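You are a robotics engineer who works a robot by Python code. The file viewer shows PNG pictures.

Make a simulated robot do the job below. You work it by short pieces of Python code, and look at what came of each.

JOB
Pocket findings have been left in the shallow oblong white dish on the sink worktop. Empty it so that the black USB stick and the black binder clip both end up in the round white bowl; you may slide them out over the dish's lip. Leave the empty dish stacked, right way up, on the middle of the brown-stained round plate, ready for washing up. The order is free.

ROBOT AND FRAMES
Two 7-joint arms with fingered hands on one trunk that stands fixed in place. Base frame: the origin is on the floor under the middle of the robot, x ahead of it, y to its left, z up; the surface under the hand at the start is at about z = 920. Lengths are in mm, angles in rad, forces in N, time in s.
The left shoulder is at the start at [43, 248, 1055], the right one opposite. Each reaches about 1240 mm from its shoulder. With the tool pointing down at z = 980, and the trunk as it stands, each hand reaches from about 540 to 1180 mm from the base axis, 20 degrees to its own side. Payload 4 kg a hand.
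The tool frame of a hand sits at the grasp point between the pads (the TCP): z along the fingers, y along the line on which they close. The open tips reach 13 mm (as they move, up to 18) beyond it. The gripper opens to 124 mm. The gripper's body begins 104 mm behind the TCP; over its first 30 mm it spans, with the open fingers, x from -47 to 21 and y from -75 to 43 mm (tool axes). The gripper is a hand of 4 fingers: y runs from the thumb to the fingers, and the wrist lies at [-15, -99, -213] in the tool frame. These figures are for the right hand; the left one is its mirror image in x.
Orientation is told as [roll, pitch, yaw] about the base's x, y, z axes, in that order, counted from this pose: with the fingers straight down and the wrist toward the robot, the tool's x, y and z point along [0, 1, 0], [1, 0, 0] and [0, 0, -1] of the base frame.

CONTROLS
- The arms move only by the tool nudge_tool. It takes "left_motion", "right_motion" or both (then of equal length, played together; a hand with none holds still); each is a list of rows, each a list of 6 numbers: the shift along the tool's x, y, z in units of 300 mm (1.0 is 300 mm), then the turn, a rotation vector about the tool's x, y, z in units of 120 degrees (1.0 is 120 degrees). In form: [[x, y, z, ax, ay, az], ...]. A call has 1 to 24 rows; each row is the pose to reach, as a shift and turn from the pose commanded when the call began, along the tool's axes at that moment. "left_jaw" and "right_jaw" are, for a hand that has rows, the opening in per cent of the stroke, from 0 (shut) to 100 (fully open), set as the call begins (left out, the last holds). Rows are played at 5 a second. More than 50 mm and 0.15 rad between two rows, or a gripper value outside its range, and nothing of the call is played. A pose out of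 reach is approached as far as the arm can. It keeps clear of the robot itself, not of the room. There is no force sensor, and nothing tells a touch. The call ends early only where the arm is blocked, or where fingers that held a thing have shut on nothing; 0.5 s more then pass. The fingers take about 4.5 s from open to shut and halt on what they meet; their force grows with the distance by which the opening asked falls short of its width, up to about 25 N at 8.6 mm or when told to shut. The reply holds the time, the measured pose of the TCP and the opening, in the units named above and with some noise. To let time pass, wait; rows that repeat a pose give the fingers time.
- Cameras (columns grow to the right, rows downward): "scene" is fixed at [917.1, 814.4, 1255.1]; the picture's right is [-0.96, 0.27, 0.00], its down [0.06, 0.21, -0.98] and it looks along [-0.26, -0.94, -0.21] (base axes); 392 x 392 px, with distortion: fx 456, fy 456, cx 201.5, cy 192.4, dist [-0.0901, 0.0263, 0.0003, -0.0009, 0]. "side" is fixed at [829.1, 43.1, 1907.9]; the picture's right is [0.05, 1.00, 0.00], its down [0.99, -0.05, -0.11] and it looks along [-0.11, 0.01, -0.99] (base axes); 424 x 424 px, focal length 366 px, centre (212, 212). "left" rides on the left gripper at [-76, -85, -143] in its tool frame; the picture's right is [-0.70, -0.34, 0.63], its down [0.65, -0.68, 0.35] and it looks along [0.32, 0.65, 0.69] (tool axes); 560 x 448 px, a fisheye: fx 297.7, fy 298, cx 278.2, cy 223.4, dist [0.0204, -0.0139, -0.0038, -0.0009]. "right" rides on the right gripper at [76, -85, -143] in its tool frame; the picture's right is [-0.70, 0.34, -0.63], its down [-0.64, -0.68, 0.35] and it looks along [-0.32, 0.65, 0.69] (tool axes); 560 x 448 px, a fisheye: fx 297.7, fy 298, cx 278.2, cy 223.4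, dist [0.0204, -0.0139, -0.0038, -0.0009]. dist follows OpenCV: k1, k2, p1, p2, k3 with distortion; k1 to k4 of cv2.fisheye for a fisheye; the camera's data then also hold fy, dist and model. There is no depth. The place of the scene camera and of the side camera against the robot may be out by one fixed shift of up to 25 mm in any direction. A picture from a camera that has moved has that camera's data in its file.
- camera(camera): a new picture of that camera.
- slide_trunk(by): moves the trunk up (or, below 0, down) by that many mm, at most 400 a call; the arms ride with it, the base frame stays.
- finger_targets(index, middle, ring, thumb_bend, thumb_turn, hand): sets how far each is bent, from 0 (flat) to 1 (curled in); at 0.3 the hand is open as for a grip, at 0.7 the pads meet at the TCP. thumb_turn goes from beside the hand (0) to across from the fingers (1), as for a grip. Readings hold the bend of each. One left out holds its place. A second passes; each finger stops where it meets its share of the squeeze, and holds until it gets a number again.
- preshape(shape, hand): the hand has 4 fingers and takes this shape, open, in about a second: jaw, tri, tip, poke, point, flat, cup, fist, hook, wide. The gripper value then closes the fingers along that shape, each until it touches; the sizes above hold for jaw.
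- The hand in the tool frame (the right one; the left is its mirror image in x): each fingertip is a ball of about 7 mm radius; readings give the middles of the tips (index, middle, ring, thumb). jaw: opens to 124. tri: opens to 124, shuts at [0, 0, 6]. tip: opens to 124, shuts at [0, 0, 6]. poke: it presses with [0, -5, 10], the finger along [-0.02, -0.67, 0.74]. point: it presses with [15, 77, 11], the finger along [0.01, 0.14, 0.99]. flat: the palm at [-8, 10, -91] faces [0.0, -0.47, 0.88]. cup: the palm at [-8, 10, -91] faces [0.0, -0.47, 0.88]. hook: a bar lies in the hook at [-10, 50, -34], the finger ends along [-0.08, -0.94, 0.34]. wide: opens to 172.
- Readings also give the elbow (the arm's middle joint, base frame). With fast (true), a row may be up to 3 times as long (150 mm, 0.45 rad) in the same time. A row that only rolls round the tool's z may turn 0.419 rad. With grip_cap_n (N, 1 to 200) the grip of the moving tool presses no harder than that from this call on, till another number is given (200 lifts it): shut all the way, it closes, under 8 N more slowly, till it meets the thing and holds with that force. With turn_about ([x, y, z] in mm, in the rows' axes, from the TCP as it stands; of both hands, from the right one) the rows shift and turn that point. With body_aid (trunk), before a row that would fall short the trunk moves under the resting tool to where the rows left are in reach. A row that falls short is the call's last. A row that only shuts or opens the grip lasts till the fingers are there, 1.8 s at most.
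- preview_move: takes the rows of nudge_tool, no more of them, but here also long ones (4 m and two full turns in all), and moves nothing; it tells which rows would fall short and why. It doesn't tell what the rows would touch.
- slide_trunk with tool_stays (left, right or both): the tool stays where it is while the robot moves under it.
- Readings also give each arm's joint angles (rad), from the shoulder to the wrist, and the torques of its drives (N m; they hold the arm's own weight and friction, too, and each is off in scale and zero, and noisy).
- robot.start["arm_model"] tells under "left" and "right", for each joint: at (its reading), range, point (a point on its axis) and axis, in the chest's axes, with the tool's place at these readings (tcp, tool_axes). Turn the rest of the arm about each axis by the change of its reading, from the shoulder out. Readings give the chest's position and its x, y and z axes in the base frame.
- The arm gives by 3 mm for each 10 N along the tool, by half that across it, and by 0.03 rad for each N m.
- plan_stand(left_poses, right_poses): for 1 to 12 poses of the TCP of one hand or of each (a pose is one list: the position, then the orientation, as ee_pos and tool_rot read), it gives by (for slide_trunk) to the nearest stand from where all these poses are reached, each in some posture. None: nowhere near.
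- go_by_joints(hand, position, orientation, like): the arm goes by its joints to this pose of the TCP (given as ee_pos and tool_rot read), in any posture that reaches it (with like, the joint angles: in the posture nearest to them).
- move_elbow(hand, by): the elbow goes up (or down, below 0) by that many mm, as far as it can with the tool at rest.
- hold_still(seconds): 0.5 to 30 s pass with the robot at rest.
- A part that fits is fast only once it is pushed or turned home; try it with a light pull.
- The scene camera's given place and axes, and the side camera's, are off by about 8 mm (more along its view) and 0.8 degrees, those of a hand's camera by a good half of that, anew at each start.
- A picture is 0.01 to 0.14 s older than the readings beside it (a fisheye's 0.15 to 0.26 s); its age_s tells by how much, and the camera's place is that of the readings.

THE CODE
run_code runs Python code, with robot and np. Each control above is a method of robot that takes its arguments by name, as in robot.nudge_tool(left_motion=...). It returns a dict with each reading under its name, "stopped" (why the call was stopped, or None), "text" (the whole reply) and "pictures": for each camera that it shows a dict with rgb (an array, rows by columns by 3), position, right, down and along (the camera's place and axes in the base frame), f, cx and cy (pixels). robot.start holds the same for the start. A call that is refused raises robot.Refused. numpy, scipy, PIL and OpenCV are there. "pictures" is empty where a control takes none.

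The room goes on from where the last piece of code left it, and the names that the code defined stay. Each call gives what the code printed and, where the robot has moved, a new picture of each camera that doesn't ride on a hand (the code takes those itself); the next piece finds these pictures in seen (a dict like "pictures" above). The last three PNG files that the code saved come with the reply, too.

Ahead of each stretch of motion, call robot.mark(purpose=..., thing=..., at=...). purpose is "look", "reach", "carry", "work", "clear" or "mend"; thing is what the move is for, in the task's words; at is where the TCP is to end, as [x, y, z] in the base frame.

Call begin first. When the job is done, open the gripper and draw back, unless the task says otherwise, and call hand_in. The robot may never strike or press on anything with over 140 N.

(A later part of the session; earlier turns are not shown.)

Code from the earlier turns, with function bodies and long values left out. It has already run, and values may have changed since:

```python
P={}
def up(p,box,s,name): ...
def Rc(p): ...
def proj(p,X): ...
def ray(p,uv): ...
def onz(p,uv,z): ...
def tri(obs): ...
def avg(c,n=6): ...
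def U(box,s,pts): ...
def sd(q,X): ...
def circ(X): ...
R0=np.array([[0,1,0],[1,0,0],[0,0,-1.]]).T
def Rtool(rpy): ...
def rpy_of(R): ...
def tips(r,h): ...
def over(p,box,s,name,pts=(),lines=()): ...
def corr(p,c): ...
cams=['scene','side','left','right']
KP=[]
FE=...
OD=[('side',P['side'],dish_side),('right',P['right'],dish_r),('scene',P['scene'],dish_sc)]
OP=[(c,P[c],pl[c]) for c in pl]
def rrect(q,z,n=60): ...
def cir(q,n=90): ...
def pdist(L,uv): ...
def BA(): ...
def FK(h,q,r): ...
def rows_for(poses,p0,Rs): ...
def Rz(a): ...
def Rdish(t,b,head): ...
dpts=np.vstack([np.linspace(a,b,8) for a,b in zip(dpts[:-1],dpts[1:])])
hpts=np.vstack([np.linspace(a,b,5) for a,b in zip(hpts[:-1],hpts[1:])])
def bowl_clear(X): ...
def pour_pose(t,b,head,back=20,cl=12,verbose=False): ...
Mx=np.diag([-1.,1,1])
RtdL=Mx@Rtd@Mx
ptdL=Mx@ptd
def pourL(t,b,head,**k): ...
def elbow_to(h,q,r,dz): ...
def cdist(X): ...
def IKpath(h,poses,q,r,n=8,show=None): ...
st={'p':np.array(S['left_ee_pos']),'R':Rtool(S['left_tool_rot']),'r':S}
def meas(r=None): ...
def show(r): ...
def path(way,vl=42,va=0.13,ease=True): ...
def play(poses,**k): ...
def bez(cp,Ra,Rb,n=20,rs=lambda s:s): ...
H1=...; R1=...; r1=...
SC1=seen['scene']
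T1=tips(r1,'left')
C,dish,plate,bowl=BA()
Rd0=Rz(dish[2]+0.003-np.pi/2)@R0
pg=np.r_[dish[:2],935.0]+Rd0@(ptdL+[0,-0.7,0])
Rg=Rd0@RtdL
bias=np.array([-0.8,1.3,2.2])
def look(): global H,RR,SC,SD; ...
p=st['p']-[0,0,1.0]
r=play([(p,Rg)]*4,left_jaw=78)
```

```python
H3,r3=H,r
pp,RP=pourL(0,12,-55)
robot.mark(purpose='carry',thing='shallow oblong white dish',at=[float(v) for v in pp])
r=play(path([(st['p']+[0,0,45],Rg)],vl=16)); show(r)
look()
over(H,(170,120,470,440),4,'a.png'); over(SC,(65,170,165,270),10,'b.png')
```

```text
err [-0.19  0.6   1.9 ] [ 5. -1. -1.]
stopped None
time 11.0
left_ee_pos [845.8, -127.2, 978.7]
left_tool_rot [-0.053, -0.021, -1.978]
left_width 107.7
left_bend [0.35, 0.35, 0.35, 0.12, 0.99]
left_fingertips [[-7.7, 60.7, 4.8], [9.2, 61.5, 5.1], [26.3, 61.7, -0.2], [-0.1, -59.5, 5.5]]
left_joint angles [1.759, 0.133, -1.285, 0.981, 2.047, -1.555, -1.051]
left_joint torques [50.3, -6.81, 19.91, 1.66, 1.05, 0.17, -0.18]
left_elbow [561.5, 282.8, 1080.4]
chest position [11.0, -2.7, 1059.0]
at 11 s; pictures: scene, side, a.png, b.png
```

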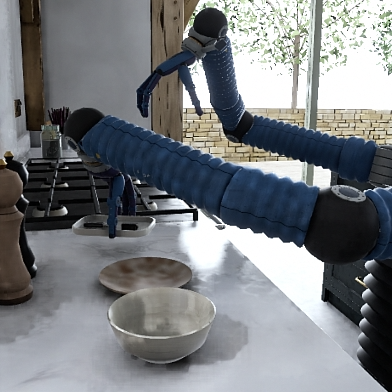

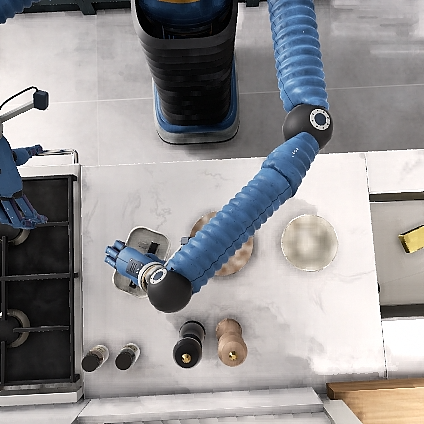

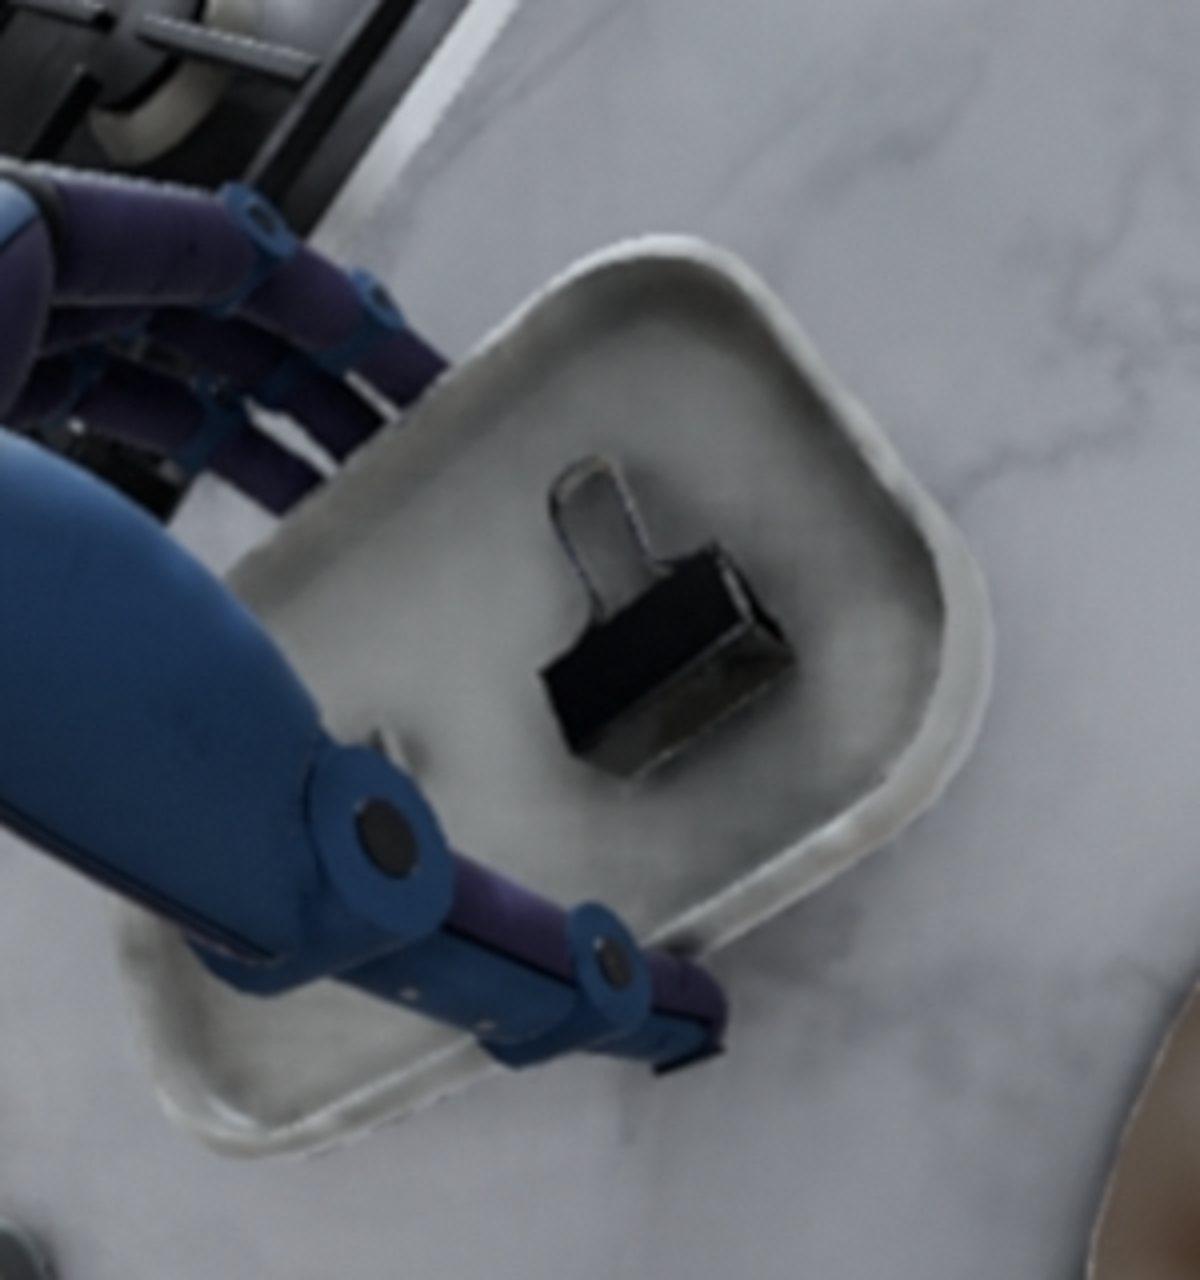

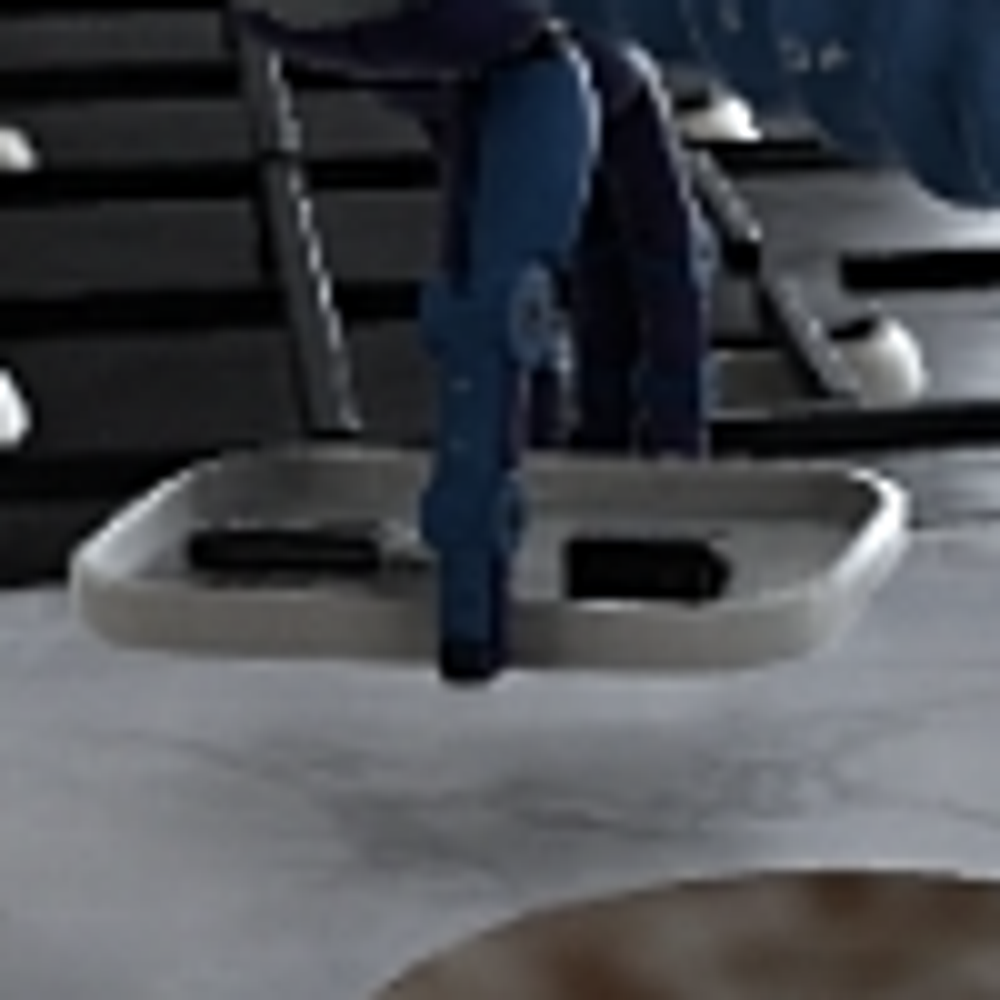

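```python
H4=H
Lip=np.array([-84,-5,0.])
way=[pourL(t,-5,-55+t/10,back=22,cl=14,verbose=True) for t in range(0,55,5)]
way=[(p-[0,0,0.5],R) for p,R in way]
pp,RP=way[1]
carry=path(bez([st['p'],st['p']+[-5,20,45],pp+[25,-130,8],pp],st['R'],RP),vl=36,va=0.11); print(len(carry))
IKpath('left',[carry[len(carry)//2],way[1],way[5],way[-1]]+[pourL(t,b,-48) for t,b in [(80,15),(100,25),(115,28)]],st['r']['left_joint angles'],st['r'])
for p,R in carry[-6:]:
    X=(dpts-ptdL)@RtdL@R.T+p; print(p,round(bowl_clear(X)))
pv=robot.preview_move(left_motion=rows_for(carry[::2]+way[1:],st['p'],st['R']))['text']; print(pv)
if 'every row is in reach' in pv:
    robot.mark(purpose='carry',thing='shallow oblong white dish',at=[float(v) for v in pp])
    r=play(carry); show(r); look()
    over(H,(0,0,560,448),2,'a.png',lines=[cir(bowl)]); over(SC,(60,180,300,380),5,'b.png'); over(SD,(230,170,390,300),6,'c.png')
```

```text
0 -5 55.0 u -40.0 lip [ 814.45  302.37 1005.  ] tcp [ 736.22  363.25 1005.  ] wrist [ 697.55  262.71 1214.26] 13 48
5 -5 54.5 u -47.0 lip [ 816.3   304.33 1003.  ] tcp [ 746.36  374.04 1011.63] wrist [ 708.03  265.73 1217.05] 13 51
10 -5 54.0 u -54.0 lip [ 818.27  305.96 1001.  ] tcp [ 757.54  382.39 1018.2 ] wrist [ 717.41  264.99 1218.21] 13 53
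15 -5 53.5 u -60.0 lip [ 820.24  307.25 1000.  ] tcp [ 768.97  388.12 1025.64] wrist [ 725.15  260.86 1218.71] 14 56
20 -5 53.0 u -65.0 lip [822.13 308.23 998.  ] tcp [ 780.02  391.33 1031.88] wrist [ 730.95  253.91 1216.55] 14 58
25 -5 52.5 u -70.0 lip [823.89 308.95 996.  ] tcp [ 790.22  392.25 1037.86] wrist [ 734.76  244.8  1212.73] 13 59
30 -5 52.0 u -75.0 lip [825.49 309.45 994.  ] tcp [ 799.32  391.23 1043.53] wrist [ 736.7   234.17 1207.26] 13 61
35 -5 51.5 u -79.0 lip [826.92 309.79 993.  ] tcp [ 807.18  388.58 1049.82] wrist [ 736.97  222.57 1201.16] 14 63
40 -5 51.0 u -82.0 lip [828.18 310.01 991.  ] tcp [ 813.8   384.61 1054.67] wrist [ 735.85  210.46 1192.48] 14 65
45 -5 50.5 u -85.0 lip [829.28 310.14 989.  ] tcp [ 819.23  379.56 1059.05] wrist [ 733.62  198.22 1182.27] 13 66
50 -5 50.0 u -87.0 lip [830.24 310.21 988.  ] tcp [ 823.54  373.63 1063.88] wrist [ 730.57  186.14 1171.58] 14 68
13
  0 [ 1.78  0.56 -1.31  1.49  1.93 -1.24 -0.35] elbow [ 503.  491. 1087.] wrist [ 803.  139. 1221.] tcp [ 794.   25. 1015.] clear 190.0
  1 [ 1.81  0.93 -1.36  1.78  1.77 -1.14  0.07] elbow [ 382.  641. 1090.] wrist [ 708.  311. 1217.] tcp [ 746.  202. 1011.] clear 236.0
  2 [ 1.8   0.92 -1.35  1.71  1.77 -1.    0.52] elbow [ 386.  638. 1086.] wrist [ 735.  332. 1212.] tcp [ 790.  184. 1037.] clear 227.0
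  3 [ 1.7   1.01 -1.3   1.71  1.81 -0.7   0.84] elbow [ 353.  666. 1056.] wrist [ 731.  390. 1171.] tcp [ 824.  203. 1063.] clear 201.0
  4 [ 1.62  1.06 -1.29  1.66  1.98 -0.49  1.24] elbow [ 328.  683. 1034.] wrist [ 740.  451. 1121.] tcp [ 865.  254. 1083.] clear 167.0
  5 [ 1.44  1.08 -1.15  1.64  2.27 -0.37  1.24] elbow [313. 688. 991.] wrist [ 741.  482. 1066.] tcp [ 878.  291. 1082.] clear 119.0
  6 [ 1.16  1.02 -0.86  1.63  2.53 -0.34  1.06] elbow [306. 675. 917.] wrist [ 741.  493. 1011.] tcp [ 879.  313. 1076.] clear 59.0
[ 783.72   58.51 1015.76] 85
[ 773.73   92.08 1015.56] 48
[ 764.33  125.81 1014.76] 18
[ 755.69  159.72 1013.44] 14
[ 749.52  187.02 1012.03] 12
[ 746.36  202.43 1011.13] 13
every row is in reach
left fingertips at the last pose, as now bent (base frame): [[882.0, 190.0, 1073.0], [885.0, 200.0, 1060.0], [887.0, 214.0, 1049.0], [764.0, 204.0, 1057.0]]
err [-1.56  1.37  1.27] [-3.  1.  1.]
stopped None
time 14.7
left_ee_pos [744.8, 203.8, 1012.4]
left_tool_rot [-0.142, -0.035, -0.832]
left_width 107.7
left_bend [0.35, 0.35, 0.35, 0.12, 0.98]
left_fingertips [[-7.7, 60.7, 4.8], [8.8, 61.1, 4.5], [26.3, 61.7, -0.2], [-0.1, -59.5, 5.5]]
left_joint angles [1.827, 0.934, -1.365, 1.794, 1.778, -1.143, 0.086]
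left_joint torques [36.02, -8.29, 22.27, -2.15, -0.01, 1.08, 0.25]
left_elbow [377.3, 641.4, 1097.8]
chest position [10.1, 0.9, 1060.2]
at 15 s; pictures: scene, side, a.png, b.png, c.png
```

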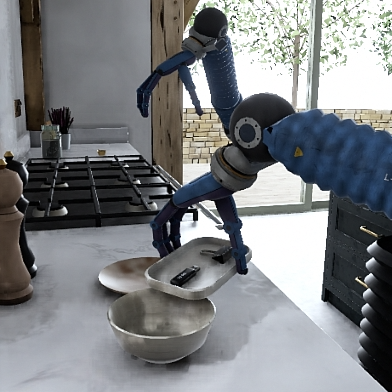

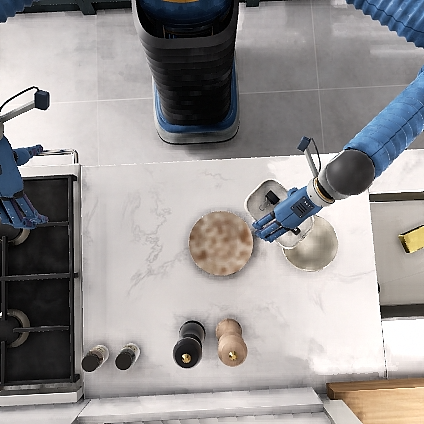

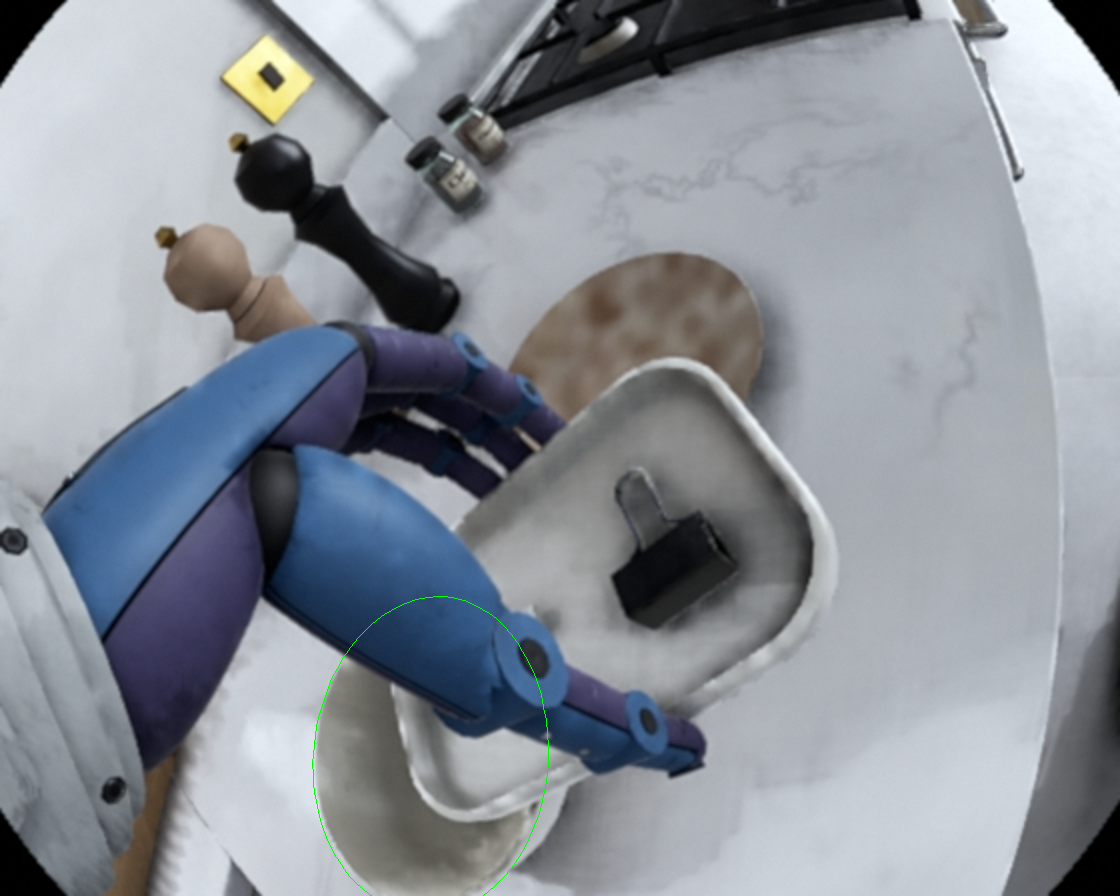

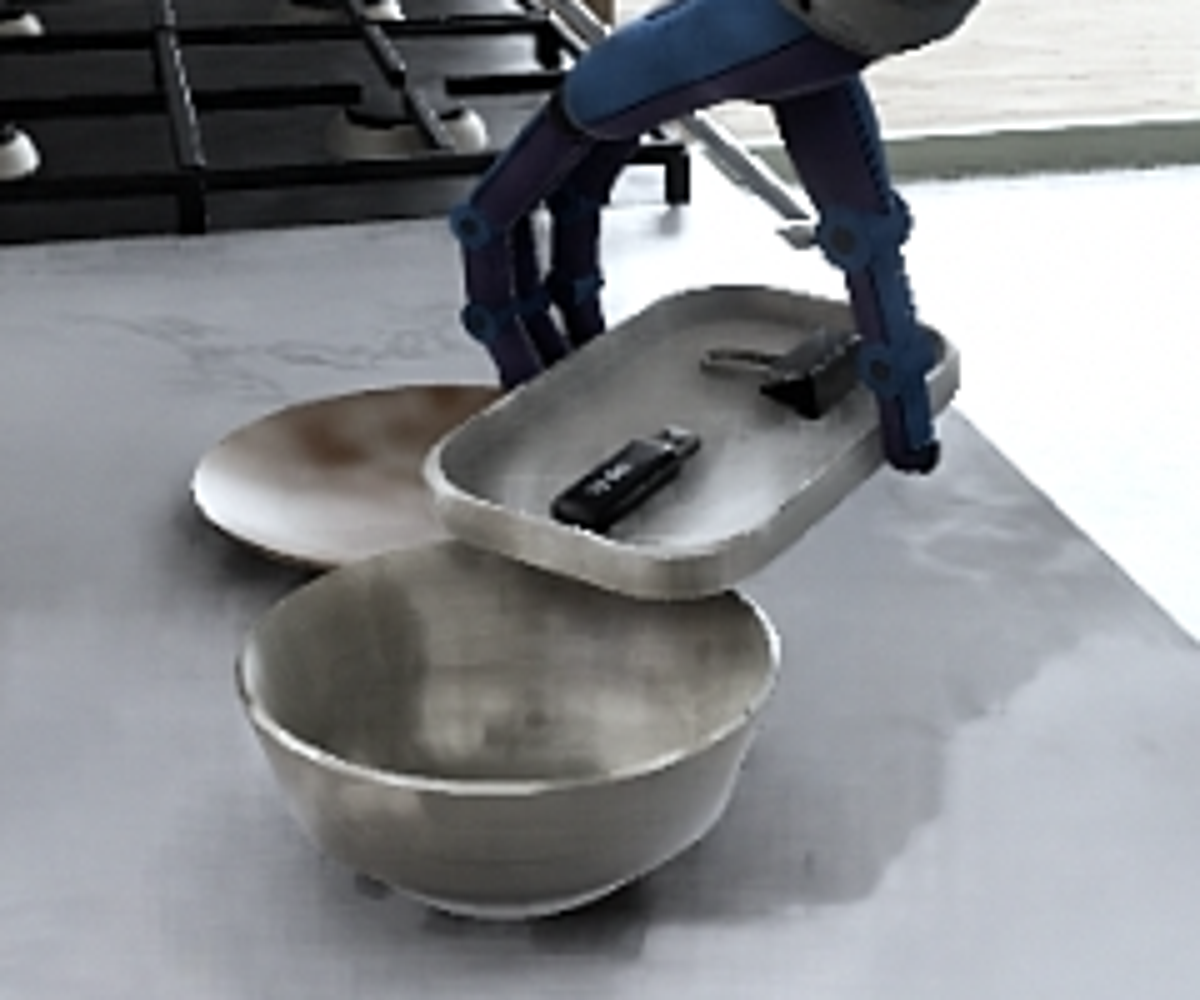

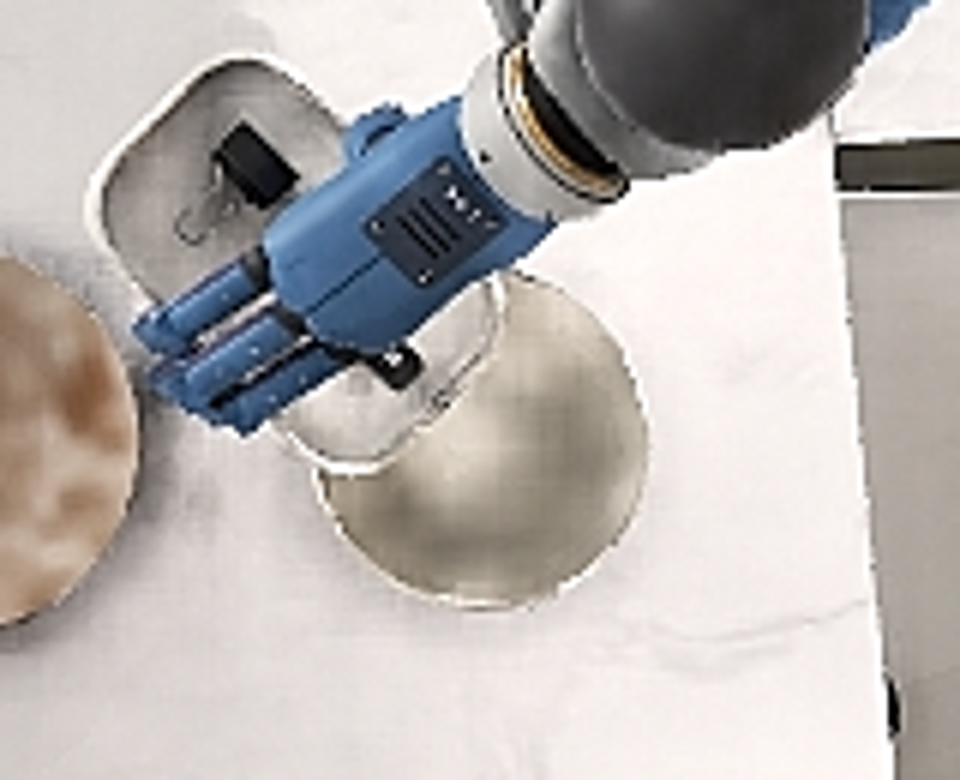

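```python
robot.mark(purpose='work',thing='shallow oblong white dish, tipped over the round white bowl',at=[float(v) for v in way[-1][0]])
poses=path(way[2:],va=0.085); print(len(poses))
r=play(poses); show(r); look()
def dishpts(r):
    p,R=meas(r); return (rrect([0,0,0,84.5,55.5,32],0)-ptdL)@RtdL@R.T+p
over(H,(0,0,560,448),2,'a.png',lines=[cir(bowl)]); over(SC,(60,160,300,380),5,'b.png',lines=[dishpts(r)]); over(SD,(230,170,390,300),6,'c.png')
```

```text
15
err [0.06 0.17 1.82] [-3. -3.  4.]
stopped None
time 18.2
left_ee_pos [823.6, 203.0, 1065.2]
left_tool_rot [-0.927, -0.086, -0.079]
left_width 107.9
left_bend [0.35, 0.35, 0.35, 0.13, 0.99]
left_fingertips [[-7.7, 60.7, 4.8], [9.3, 62.0, 4.8], [26.3, 61.7, -0.2], [0.5, -57.5, 4.2]]
left_joint angles [1.716, 1.012, -1.314, 1.73, 1.803, -0.693, 0.857]
left_joint torques [35.44, -5.68, 24.28, -0.68, 0.17, 1.73, 0.18]
left_elbow [349.5, 669.0, 1063.0]
chest position [10.0, 1.4, 1060.5]
at 18 s; pictures: scene, side, a.png, b.png, c.png
```

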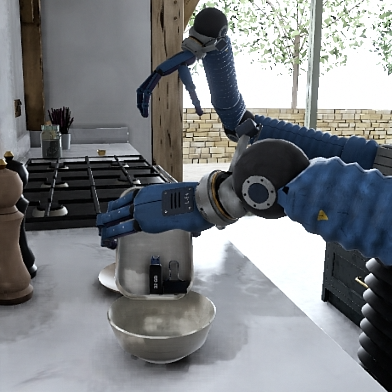

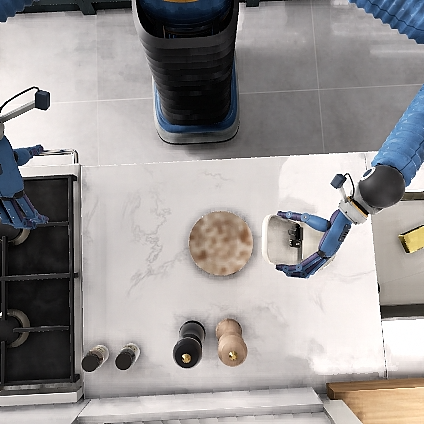

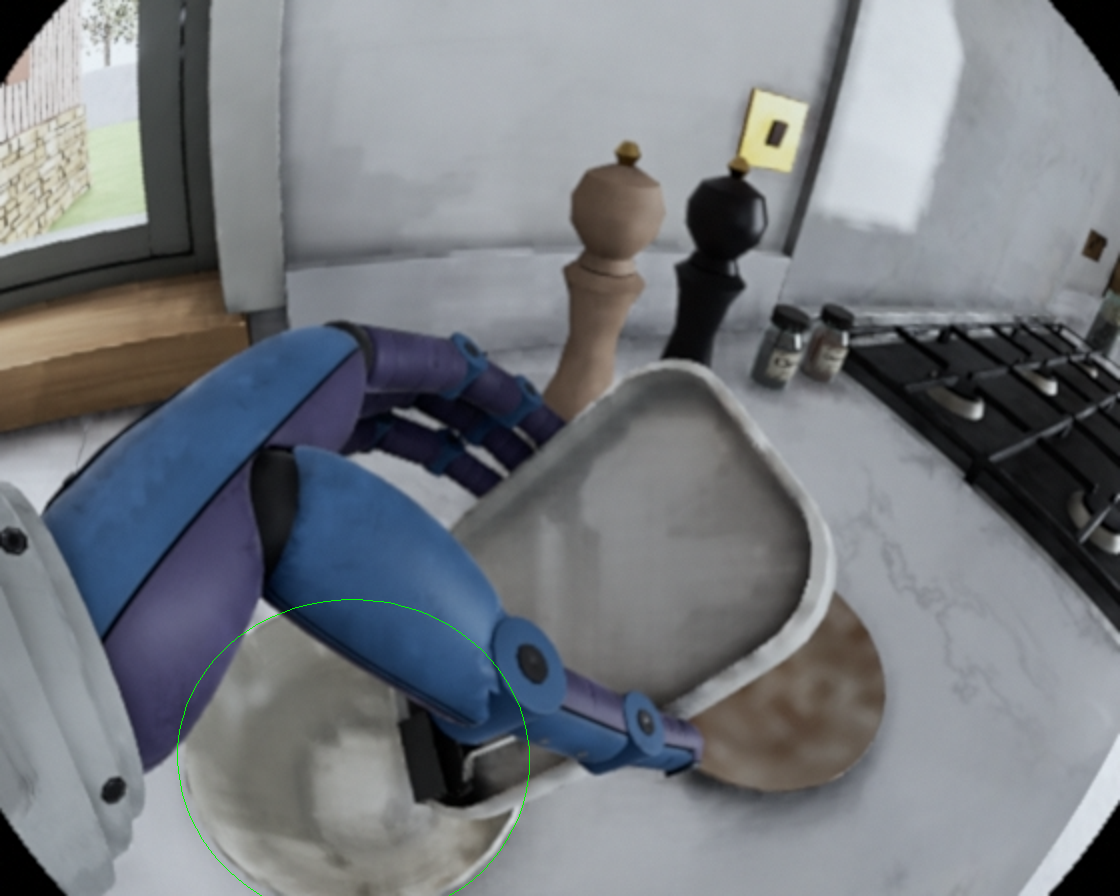

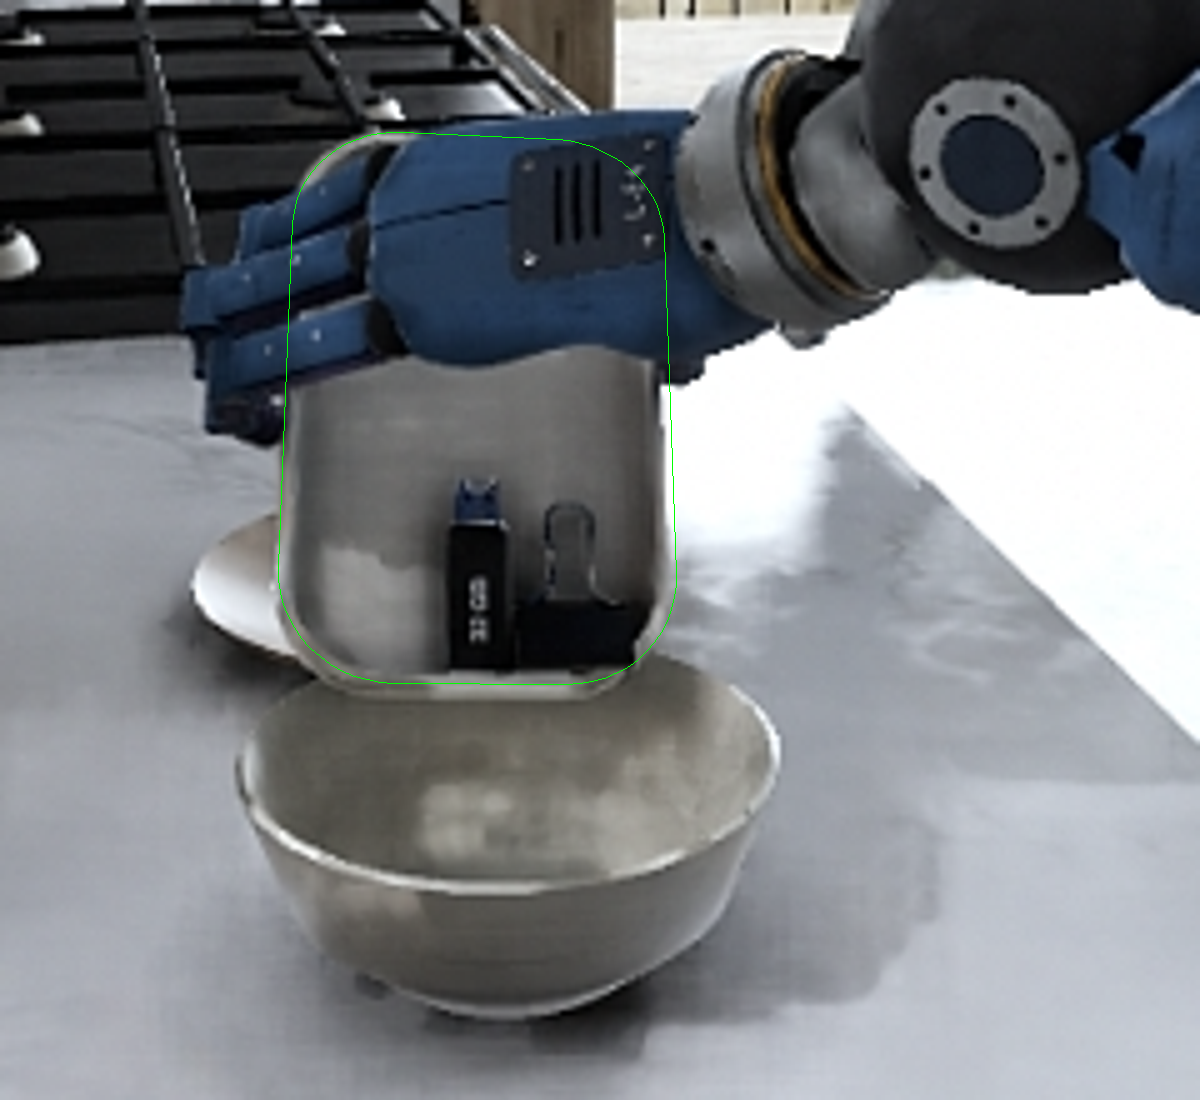

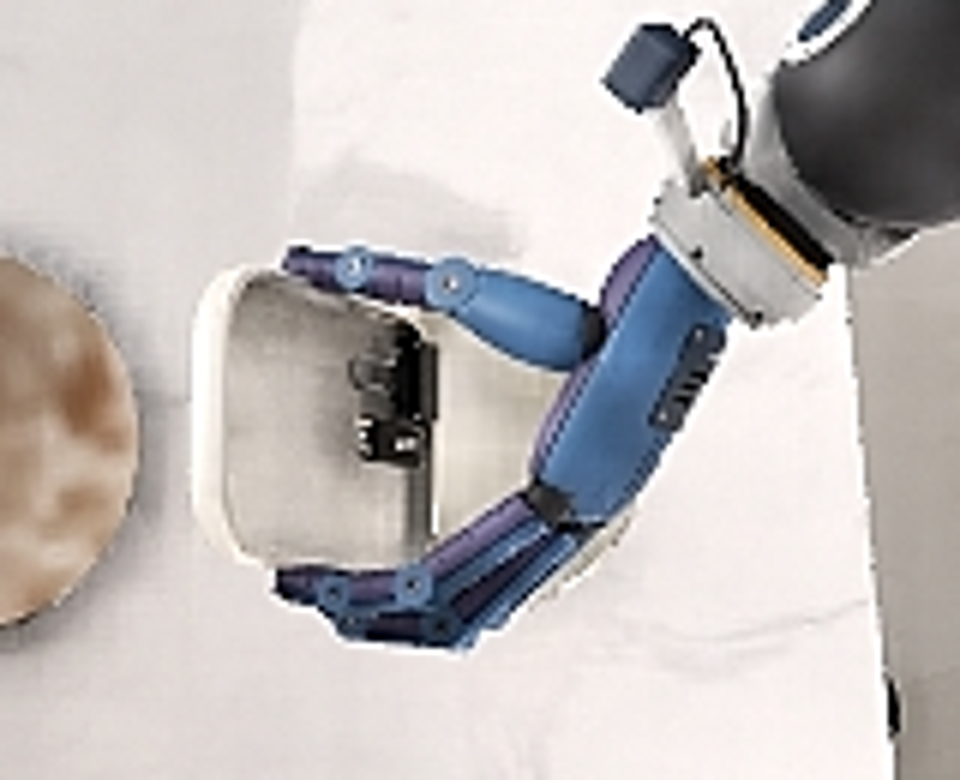

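```python
way2=[]
for t in range(55,110,5):
    s=(t-50)/55; Lip=np.array([-84,-5-7*min(1,s*2),0.])
    way2.append(pourL(t,-5+20*s,-50+3*s,back=22,cl=12,verbose=True))
way2=[(p-[0,0,1],R) for p,R in way2]
IKpath('left',way2[1::3],st['r']['left_joint angles'],st['r'])
poses=path(way2,va=0.085); print(len(poses))
pv=robot.preview_move(left_motion=rows_for(poses,st['p'],st['R']))['text']; print(pv)
```

```text
55 -3.1818181818181817 49.72727272727273 u -89.0 lip [830.79 310.23 985.  ] tcp [ 830.22  367.13 1066.26] wrist [ 731.75  175.14 1160.28] 12 67
60 -1.3636363636363633 49.45454545454545 u -90.0 lip [831.28 310.23 985.  ] tcp [ 836.43  359.81 1070.87] wrist [ 732.7   164.26 1150.84] 11 68
65 0.45454545454545414 49.18181818181818 u -91.0 lip [831.74 310.23 986.  ] tcp [ 842.17  351.84 1075.66] wrist [ 733.48  153.66 1141.3 ] 12 69
70 2.2727272727272734 48.90909090909091 u -92.0 lip [832.15 310.22 987.  ] tcp [ 847.45  343.35 1079.58] wrist [ 734.16  143.47 1130.65] 12 70
75 4.09090909090909 48.63636363636363 u -93.0 lip [832.53 310.2  988.  ] tcp [ 852.32  334.48 1082.6 ] wrist [ 734.79  133.83 1118.93] 12 67
80 5.909090909090908 48.36363636363637 u -94.0 lip [832.88 310.18 989.  ] tcp [ 856.16  325.43 1084.76] wrist [ 734.81  124.92 1106.24] 12 63
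85 7.727272727272727 48.09090909090909 u -95.0 lip [833.2  310.15 989.  ] tcp [ 859.03  316.36 1085.12] wrist [ 734.3   116.88 1091.71] 12 57
90 9.545454545454547 47.81818181818182 u -96.0 lip [833.49 310.12 990.  ] tcp [ 861.6   307.32 1085.64] wrist [ 733.96  109.75 1077.35] 12 51
95 11.363636363636363 47.54545454545455 u -96.0 lip [833.75 310.1  990.  ] tcp [ 863.91  298.42 1084.33] wrist [ 733.86  103.62 1061.23] 11 44
100 13.18181818181818 47.27272727272727 u -97.0 lip [833.98 310.07 992.  ] tcp [ 866.01  289.76 1084.23] wrist [ 734.07   98.55 1046.45] 11 38
105 15.0 47.0 u -98.0 lip [834.18 310.04 994.  ] tcp [ 867.94  281.44 1083.37] wrist [ 734.66   94.62 1031.1 ] 11 31
  0 [ 1.66  1.02 -1.3   1.7   1.86 -0.6   0.94] elbow [ 344.  676. 1045.] wrist [ 733.  412. 1150.] tcp [ 836.  217. 1070.] clear 186.0
  1 [ 1.58  1.05 -1.25  1.69  1.99 -0.46  1.02] elbow [ 329.  685. 1024.] wrist [ 735.  443. 1118.] tcp [ 852.  242. 1082.] clear 161.0
  2 [ 1.44  1.07 -1.13  1.67  2.2  -0.35  0.99] elbow [316. 689. 989.] wrist [ 734.  467. 1076.] tcp [ 862.  269. 1085.] clear 125.0
  3 [ 1.22  1.03 -0.91  1.66  2.43 -0.3   0.9 ] elbow [308. 682. 932.] wrist [ 735.  482. 1030.] tcp [ 868.  295. 1082.] clear 76.0
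14
every row is in reach
left fingertips at the last pose, as now bent (base frame): [[928.0, 299.0, 1077.0], [926.0, 293.0, 1061.0], [921.0, 292.0, 1044.0], [812.0, 287.0, 1100.0]]
at 18 s; pictures: scene, side
```

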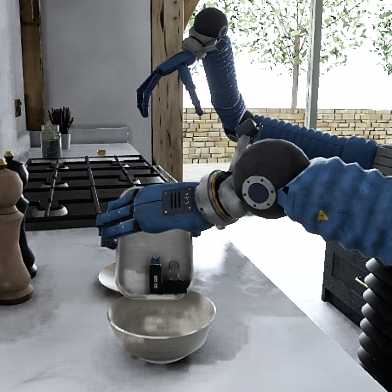

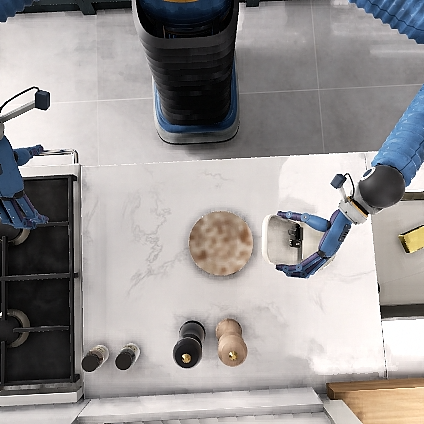

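```python
robot.mark(purpose='work',thing='shallow oblong white dish, tipped over the round white bowl',at=[float(v) for v in way2[-1][0]])
r=play(poses); show(r); look()
over(H,(0,0,560,448),2,'a.png',lines=[cir(bowl)]); over(SC,(60,160,300,380),5,'b.png',lines=[dishpts(r)]); over(SD,(230,170,390,300),6,'c.png')
```

```text
err [-0.34  3.37  2.43] [ -1. -14.   4.]
stopped None
time 21.4
left_ee_pos [867.6, 298.4, 1084.8]
left_tool_rot [-1.89, 0.247, 0.091]
left_width 107.9
left_bend [0.35, 0.35, 0.35, 0.13, 0.98]
left_fingertips [[-8.7, 60.8, 5.0], [8.0, 61.8, 5.3], [25.0, 62.1, -0.3], [0.5, -57.5, 4.2]]
left_joint angles [1.206, 1.038, -0.883, 1.672, 2.419, -0.293, 0.909]
left_joint torques [29.34, 7.63, 20.66, 3.77, 0.21, 0.04, -0.06]
left_elbow [305.3, 683.7, 932.4]
chest position [9.7, 1.1, 1059.4]
at 22 s; pictures: scene, side, a.png, b.png, c.png
```

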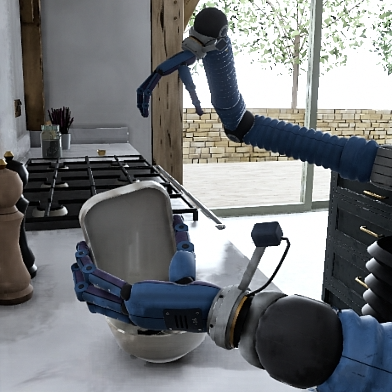

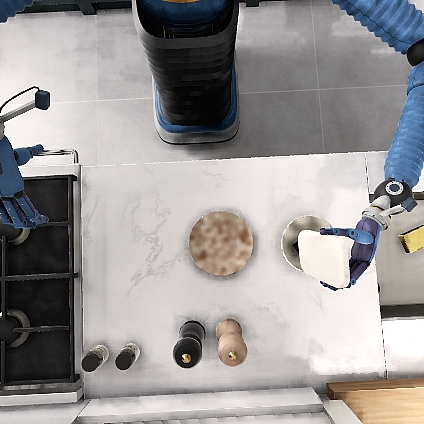

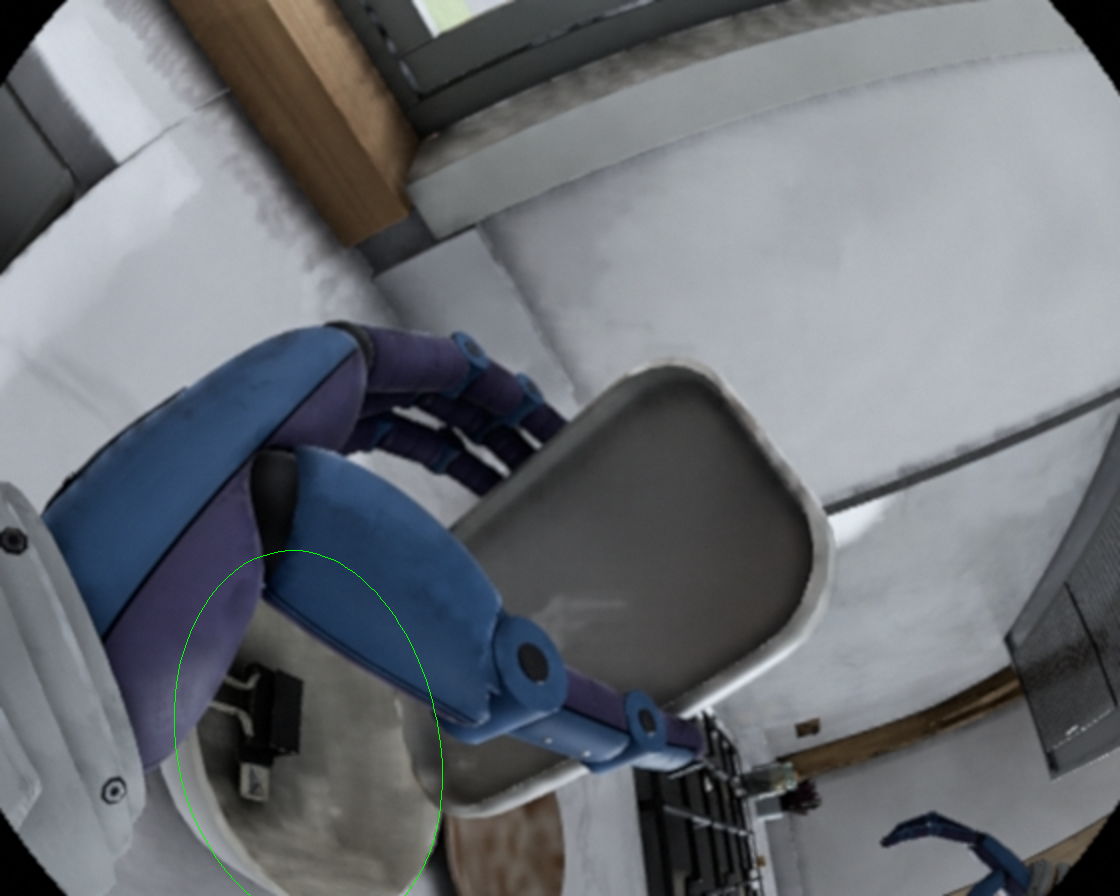

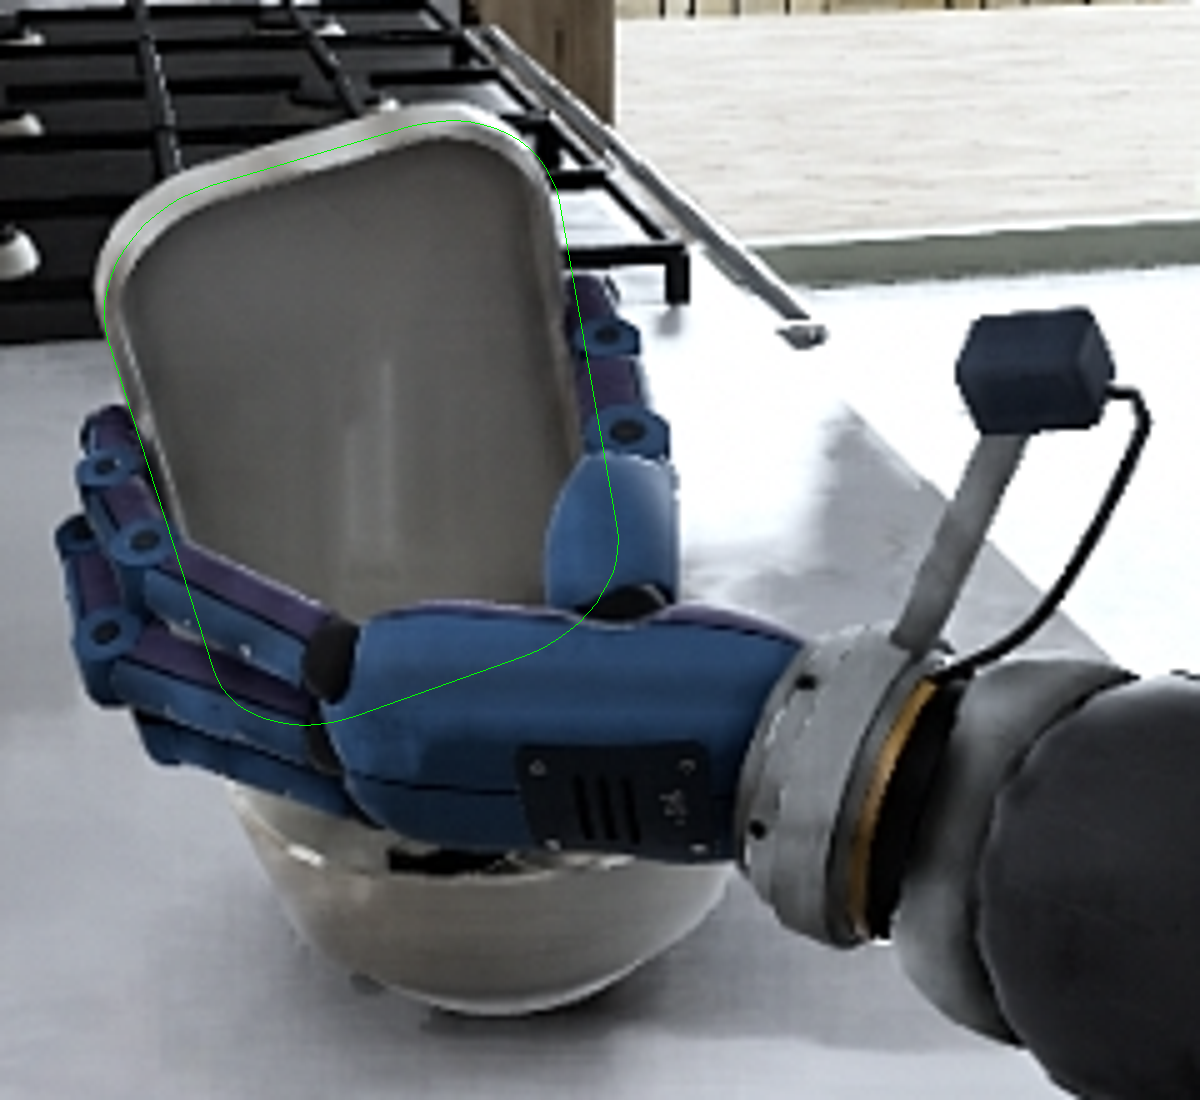

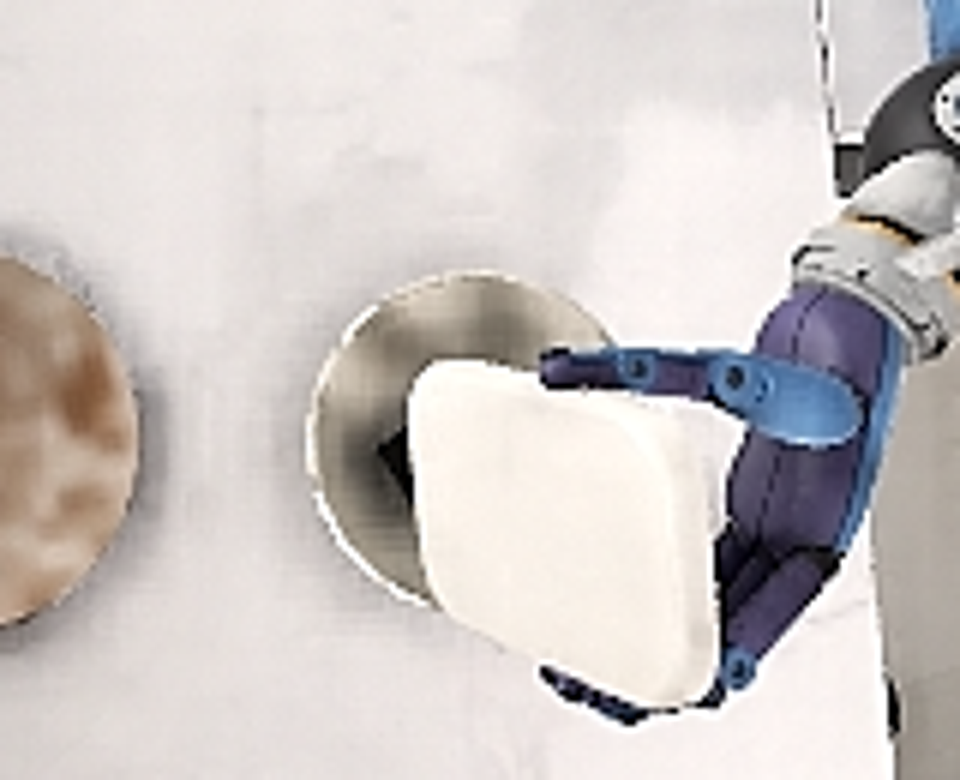

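```python
Rdp=Rz(np.radians(-48))@R0; Rp=Rdp@RtdL
pplace=np.r_[plate[:2],951]+Rdp@ptdL
bias=np.array([-0.8,1.0,1.6])
ph=pplace+[0,0,24]-bias
poses=path(bez([st['p'],st['p']+[-15,-80,25],ph+[8,30,95],ph],st['R'],Rp,n=40,rs=lambda s:s/0.88),vl=24,va=0.125); print(len(poses))
ok=True
for p,R in poses:
    X=(dpts-ptdL)@RtdL@R.T+p; c=[bowl_clear(X),bowl_clear((hpts@Mx)@R.T+p)]; print(p,np.round(c),X[:,2].min().round()); ok&=min(c)>11 and X[:,2].min()>955
IKpath('left',poses[3::4]+poses[-1:],st['r']['left_joint angles'],st['r'])
pv=robot.preview_move(left_motion=rows_for(poses,st['p'],st['R']))['text']; print(pv,ok)
if ok and 'every row is in reach' in pv:
    robot.mark(purpose='carry',thing='empty dish, onto the brown-stained round plate',at=[float(v) for v in pplace])
    r=play(poses); show(r); look()
    over(H,(170,120,470,440),4,'a.png',lines=[cir(plate),dishpts(r)]); over(SC,(70,200,230,370),6,'b.png',lines=[dishpts(r),cir(plate)]); over(SD,(170,190,350,290),7,'c.png',lines=[dishpts(r),cir(plate)])
```

```text
20
[ 866.86  289.37 1084.  ] [11. 35.] 982.0
[ 864.79  278.95 1086.38] [12. 42.] 983.0
[ 861.95  265.38 1088.48] [12. 52.] 985.0
[ 858.88  251.31 1089.56] [12. 63.] 987.0
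[ 855.6   236.85 1089.65] [12. 72.] 989.0
[ 852.17  222.13 1088.74] [13. 81.] 990.0
[ 848.61  207.27 1086.84] [13. 90.] 989.0
[ 844.98  192.39 1083.96] [13. 98.] 989.0
[ 841.3   177.61 1080.1 ] [ 12. 104.] 989.0
[ 837.62  163.06 1075.26] [ 11. 111.] 989.0
[ 833.99  148.85 1069.46] [ 12. 116.] 990.0
[ 830.43  135.12 1062.71] [ 15. 121.] 990.0
[ 826.99  121.98 1055.  ] [ 20. 128.] 991.0
[ 823.7   109.55 1046.36] [ 26. 135.] 991.0
[ 820.62   97.96 1036.77] [ 33. 142.] 992.0
[ 817.77   87.32 1026.26] [ 41. 150.] 992.0
[ 815.2    77.76 1014.83] [ 48. 158.] 992.0
[ 812.58   68.04 1000.26] [ 56. 164.] 986.0
[810.37  59.83 983.36] [ 61. 156.] 969.0
[809.39  56.19 973.4 ] [ 64. 150.] 959.0
  0 [ 1.34  0.97 -0.94  1.59  2.28 -0.55  0.75] elbow [344. 662. 952.] wrist [ 764.  467. 1084.] tcp [ 859.  251. 1090.] clear 105.0
  1 [ 1.49  0.88 -1.02  1.54  2.09 -0.8   0.57] elbow [391. 632. 990.] wrist [ 788.  411. 1150.] tcp [ 845.  192. 1084.] clear 141.0
  2 [ 1.63  0.79 -1.13  1.55  1.89 -0.99  0.4 ] elbow [ 433.  594. 1032.] wrist [ 792.  322. 1201.] tcp [ 830.  135. 1063.] clear 170.0
  3 [ 1.74  0.69 -1.26  1.59  1.67 -1.13  0.24] elbow [ 467.  552. 1070.] wrist [ 776.  214. 1220.] tcp [ 818.   87. 1026.] clear 191.0
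  4 [ 1.75  0.63 -1.35  1.65  1.53 -1.14  0.21] elbow [ 482.  529. 1071.] wrist [ 759.  151. 1183.] tcp [809.  56. 973.] clear 182.0
  5 [ 1.75  0.63 -1.35  1.65  1.53 -1.14  0.21] elbow [ 482.  529. 1071.] wrist [ 759.  151. 1183.] tcp [809.  56. 973.] clear 182.0
every row is in reach
left fingertips at the last pose, as now bent (base frame): [[843.0, 5.0, 972.0], [856.0, 16.0, 971.0], [869.0, 28.0, 975.0], [770.0, 100.0, 969.0]] True
err [ 0.31 -0.39  2.1 ] [-1. -4.  3.]
stopped None
time 26.1
left_ee_pos [809.7, 55.8, 975.5]
left_tool_rot [-0.05, -0.029, -0.833]
left_width 107.8
left_bend [0.35, 0.35, 0.35, 0.13, 0.99]
left_fingertips [[-7.9, 61.4, 4.7], [10.1, 61.7, 4.4], [25.7, 62.1, 0.9], [0.5, -57.5, 4.2]]
left_joint angles [1.765, 0.644, -1.347, 1.669, 1.522, -1.138, 0.225]
left_joint torques [40.81, -4.95, 24.09, -0.88, 0.04, 1.04, 0.09]
left_elbow [479.4, 531.8, 1075.5]
chest position [10.3, -2.1, 1058.9]
at 26 s; pictures: scene, side, a.png, b.png, c.png
```

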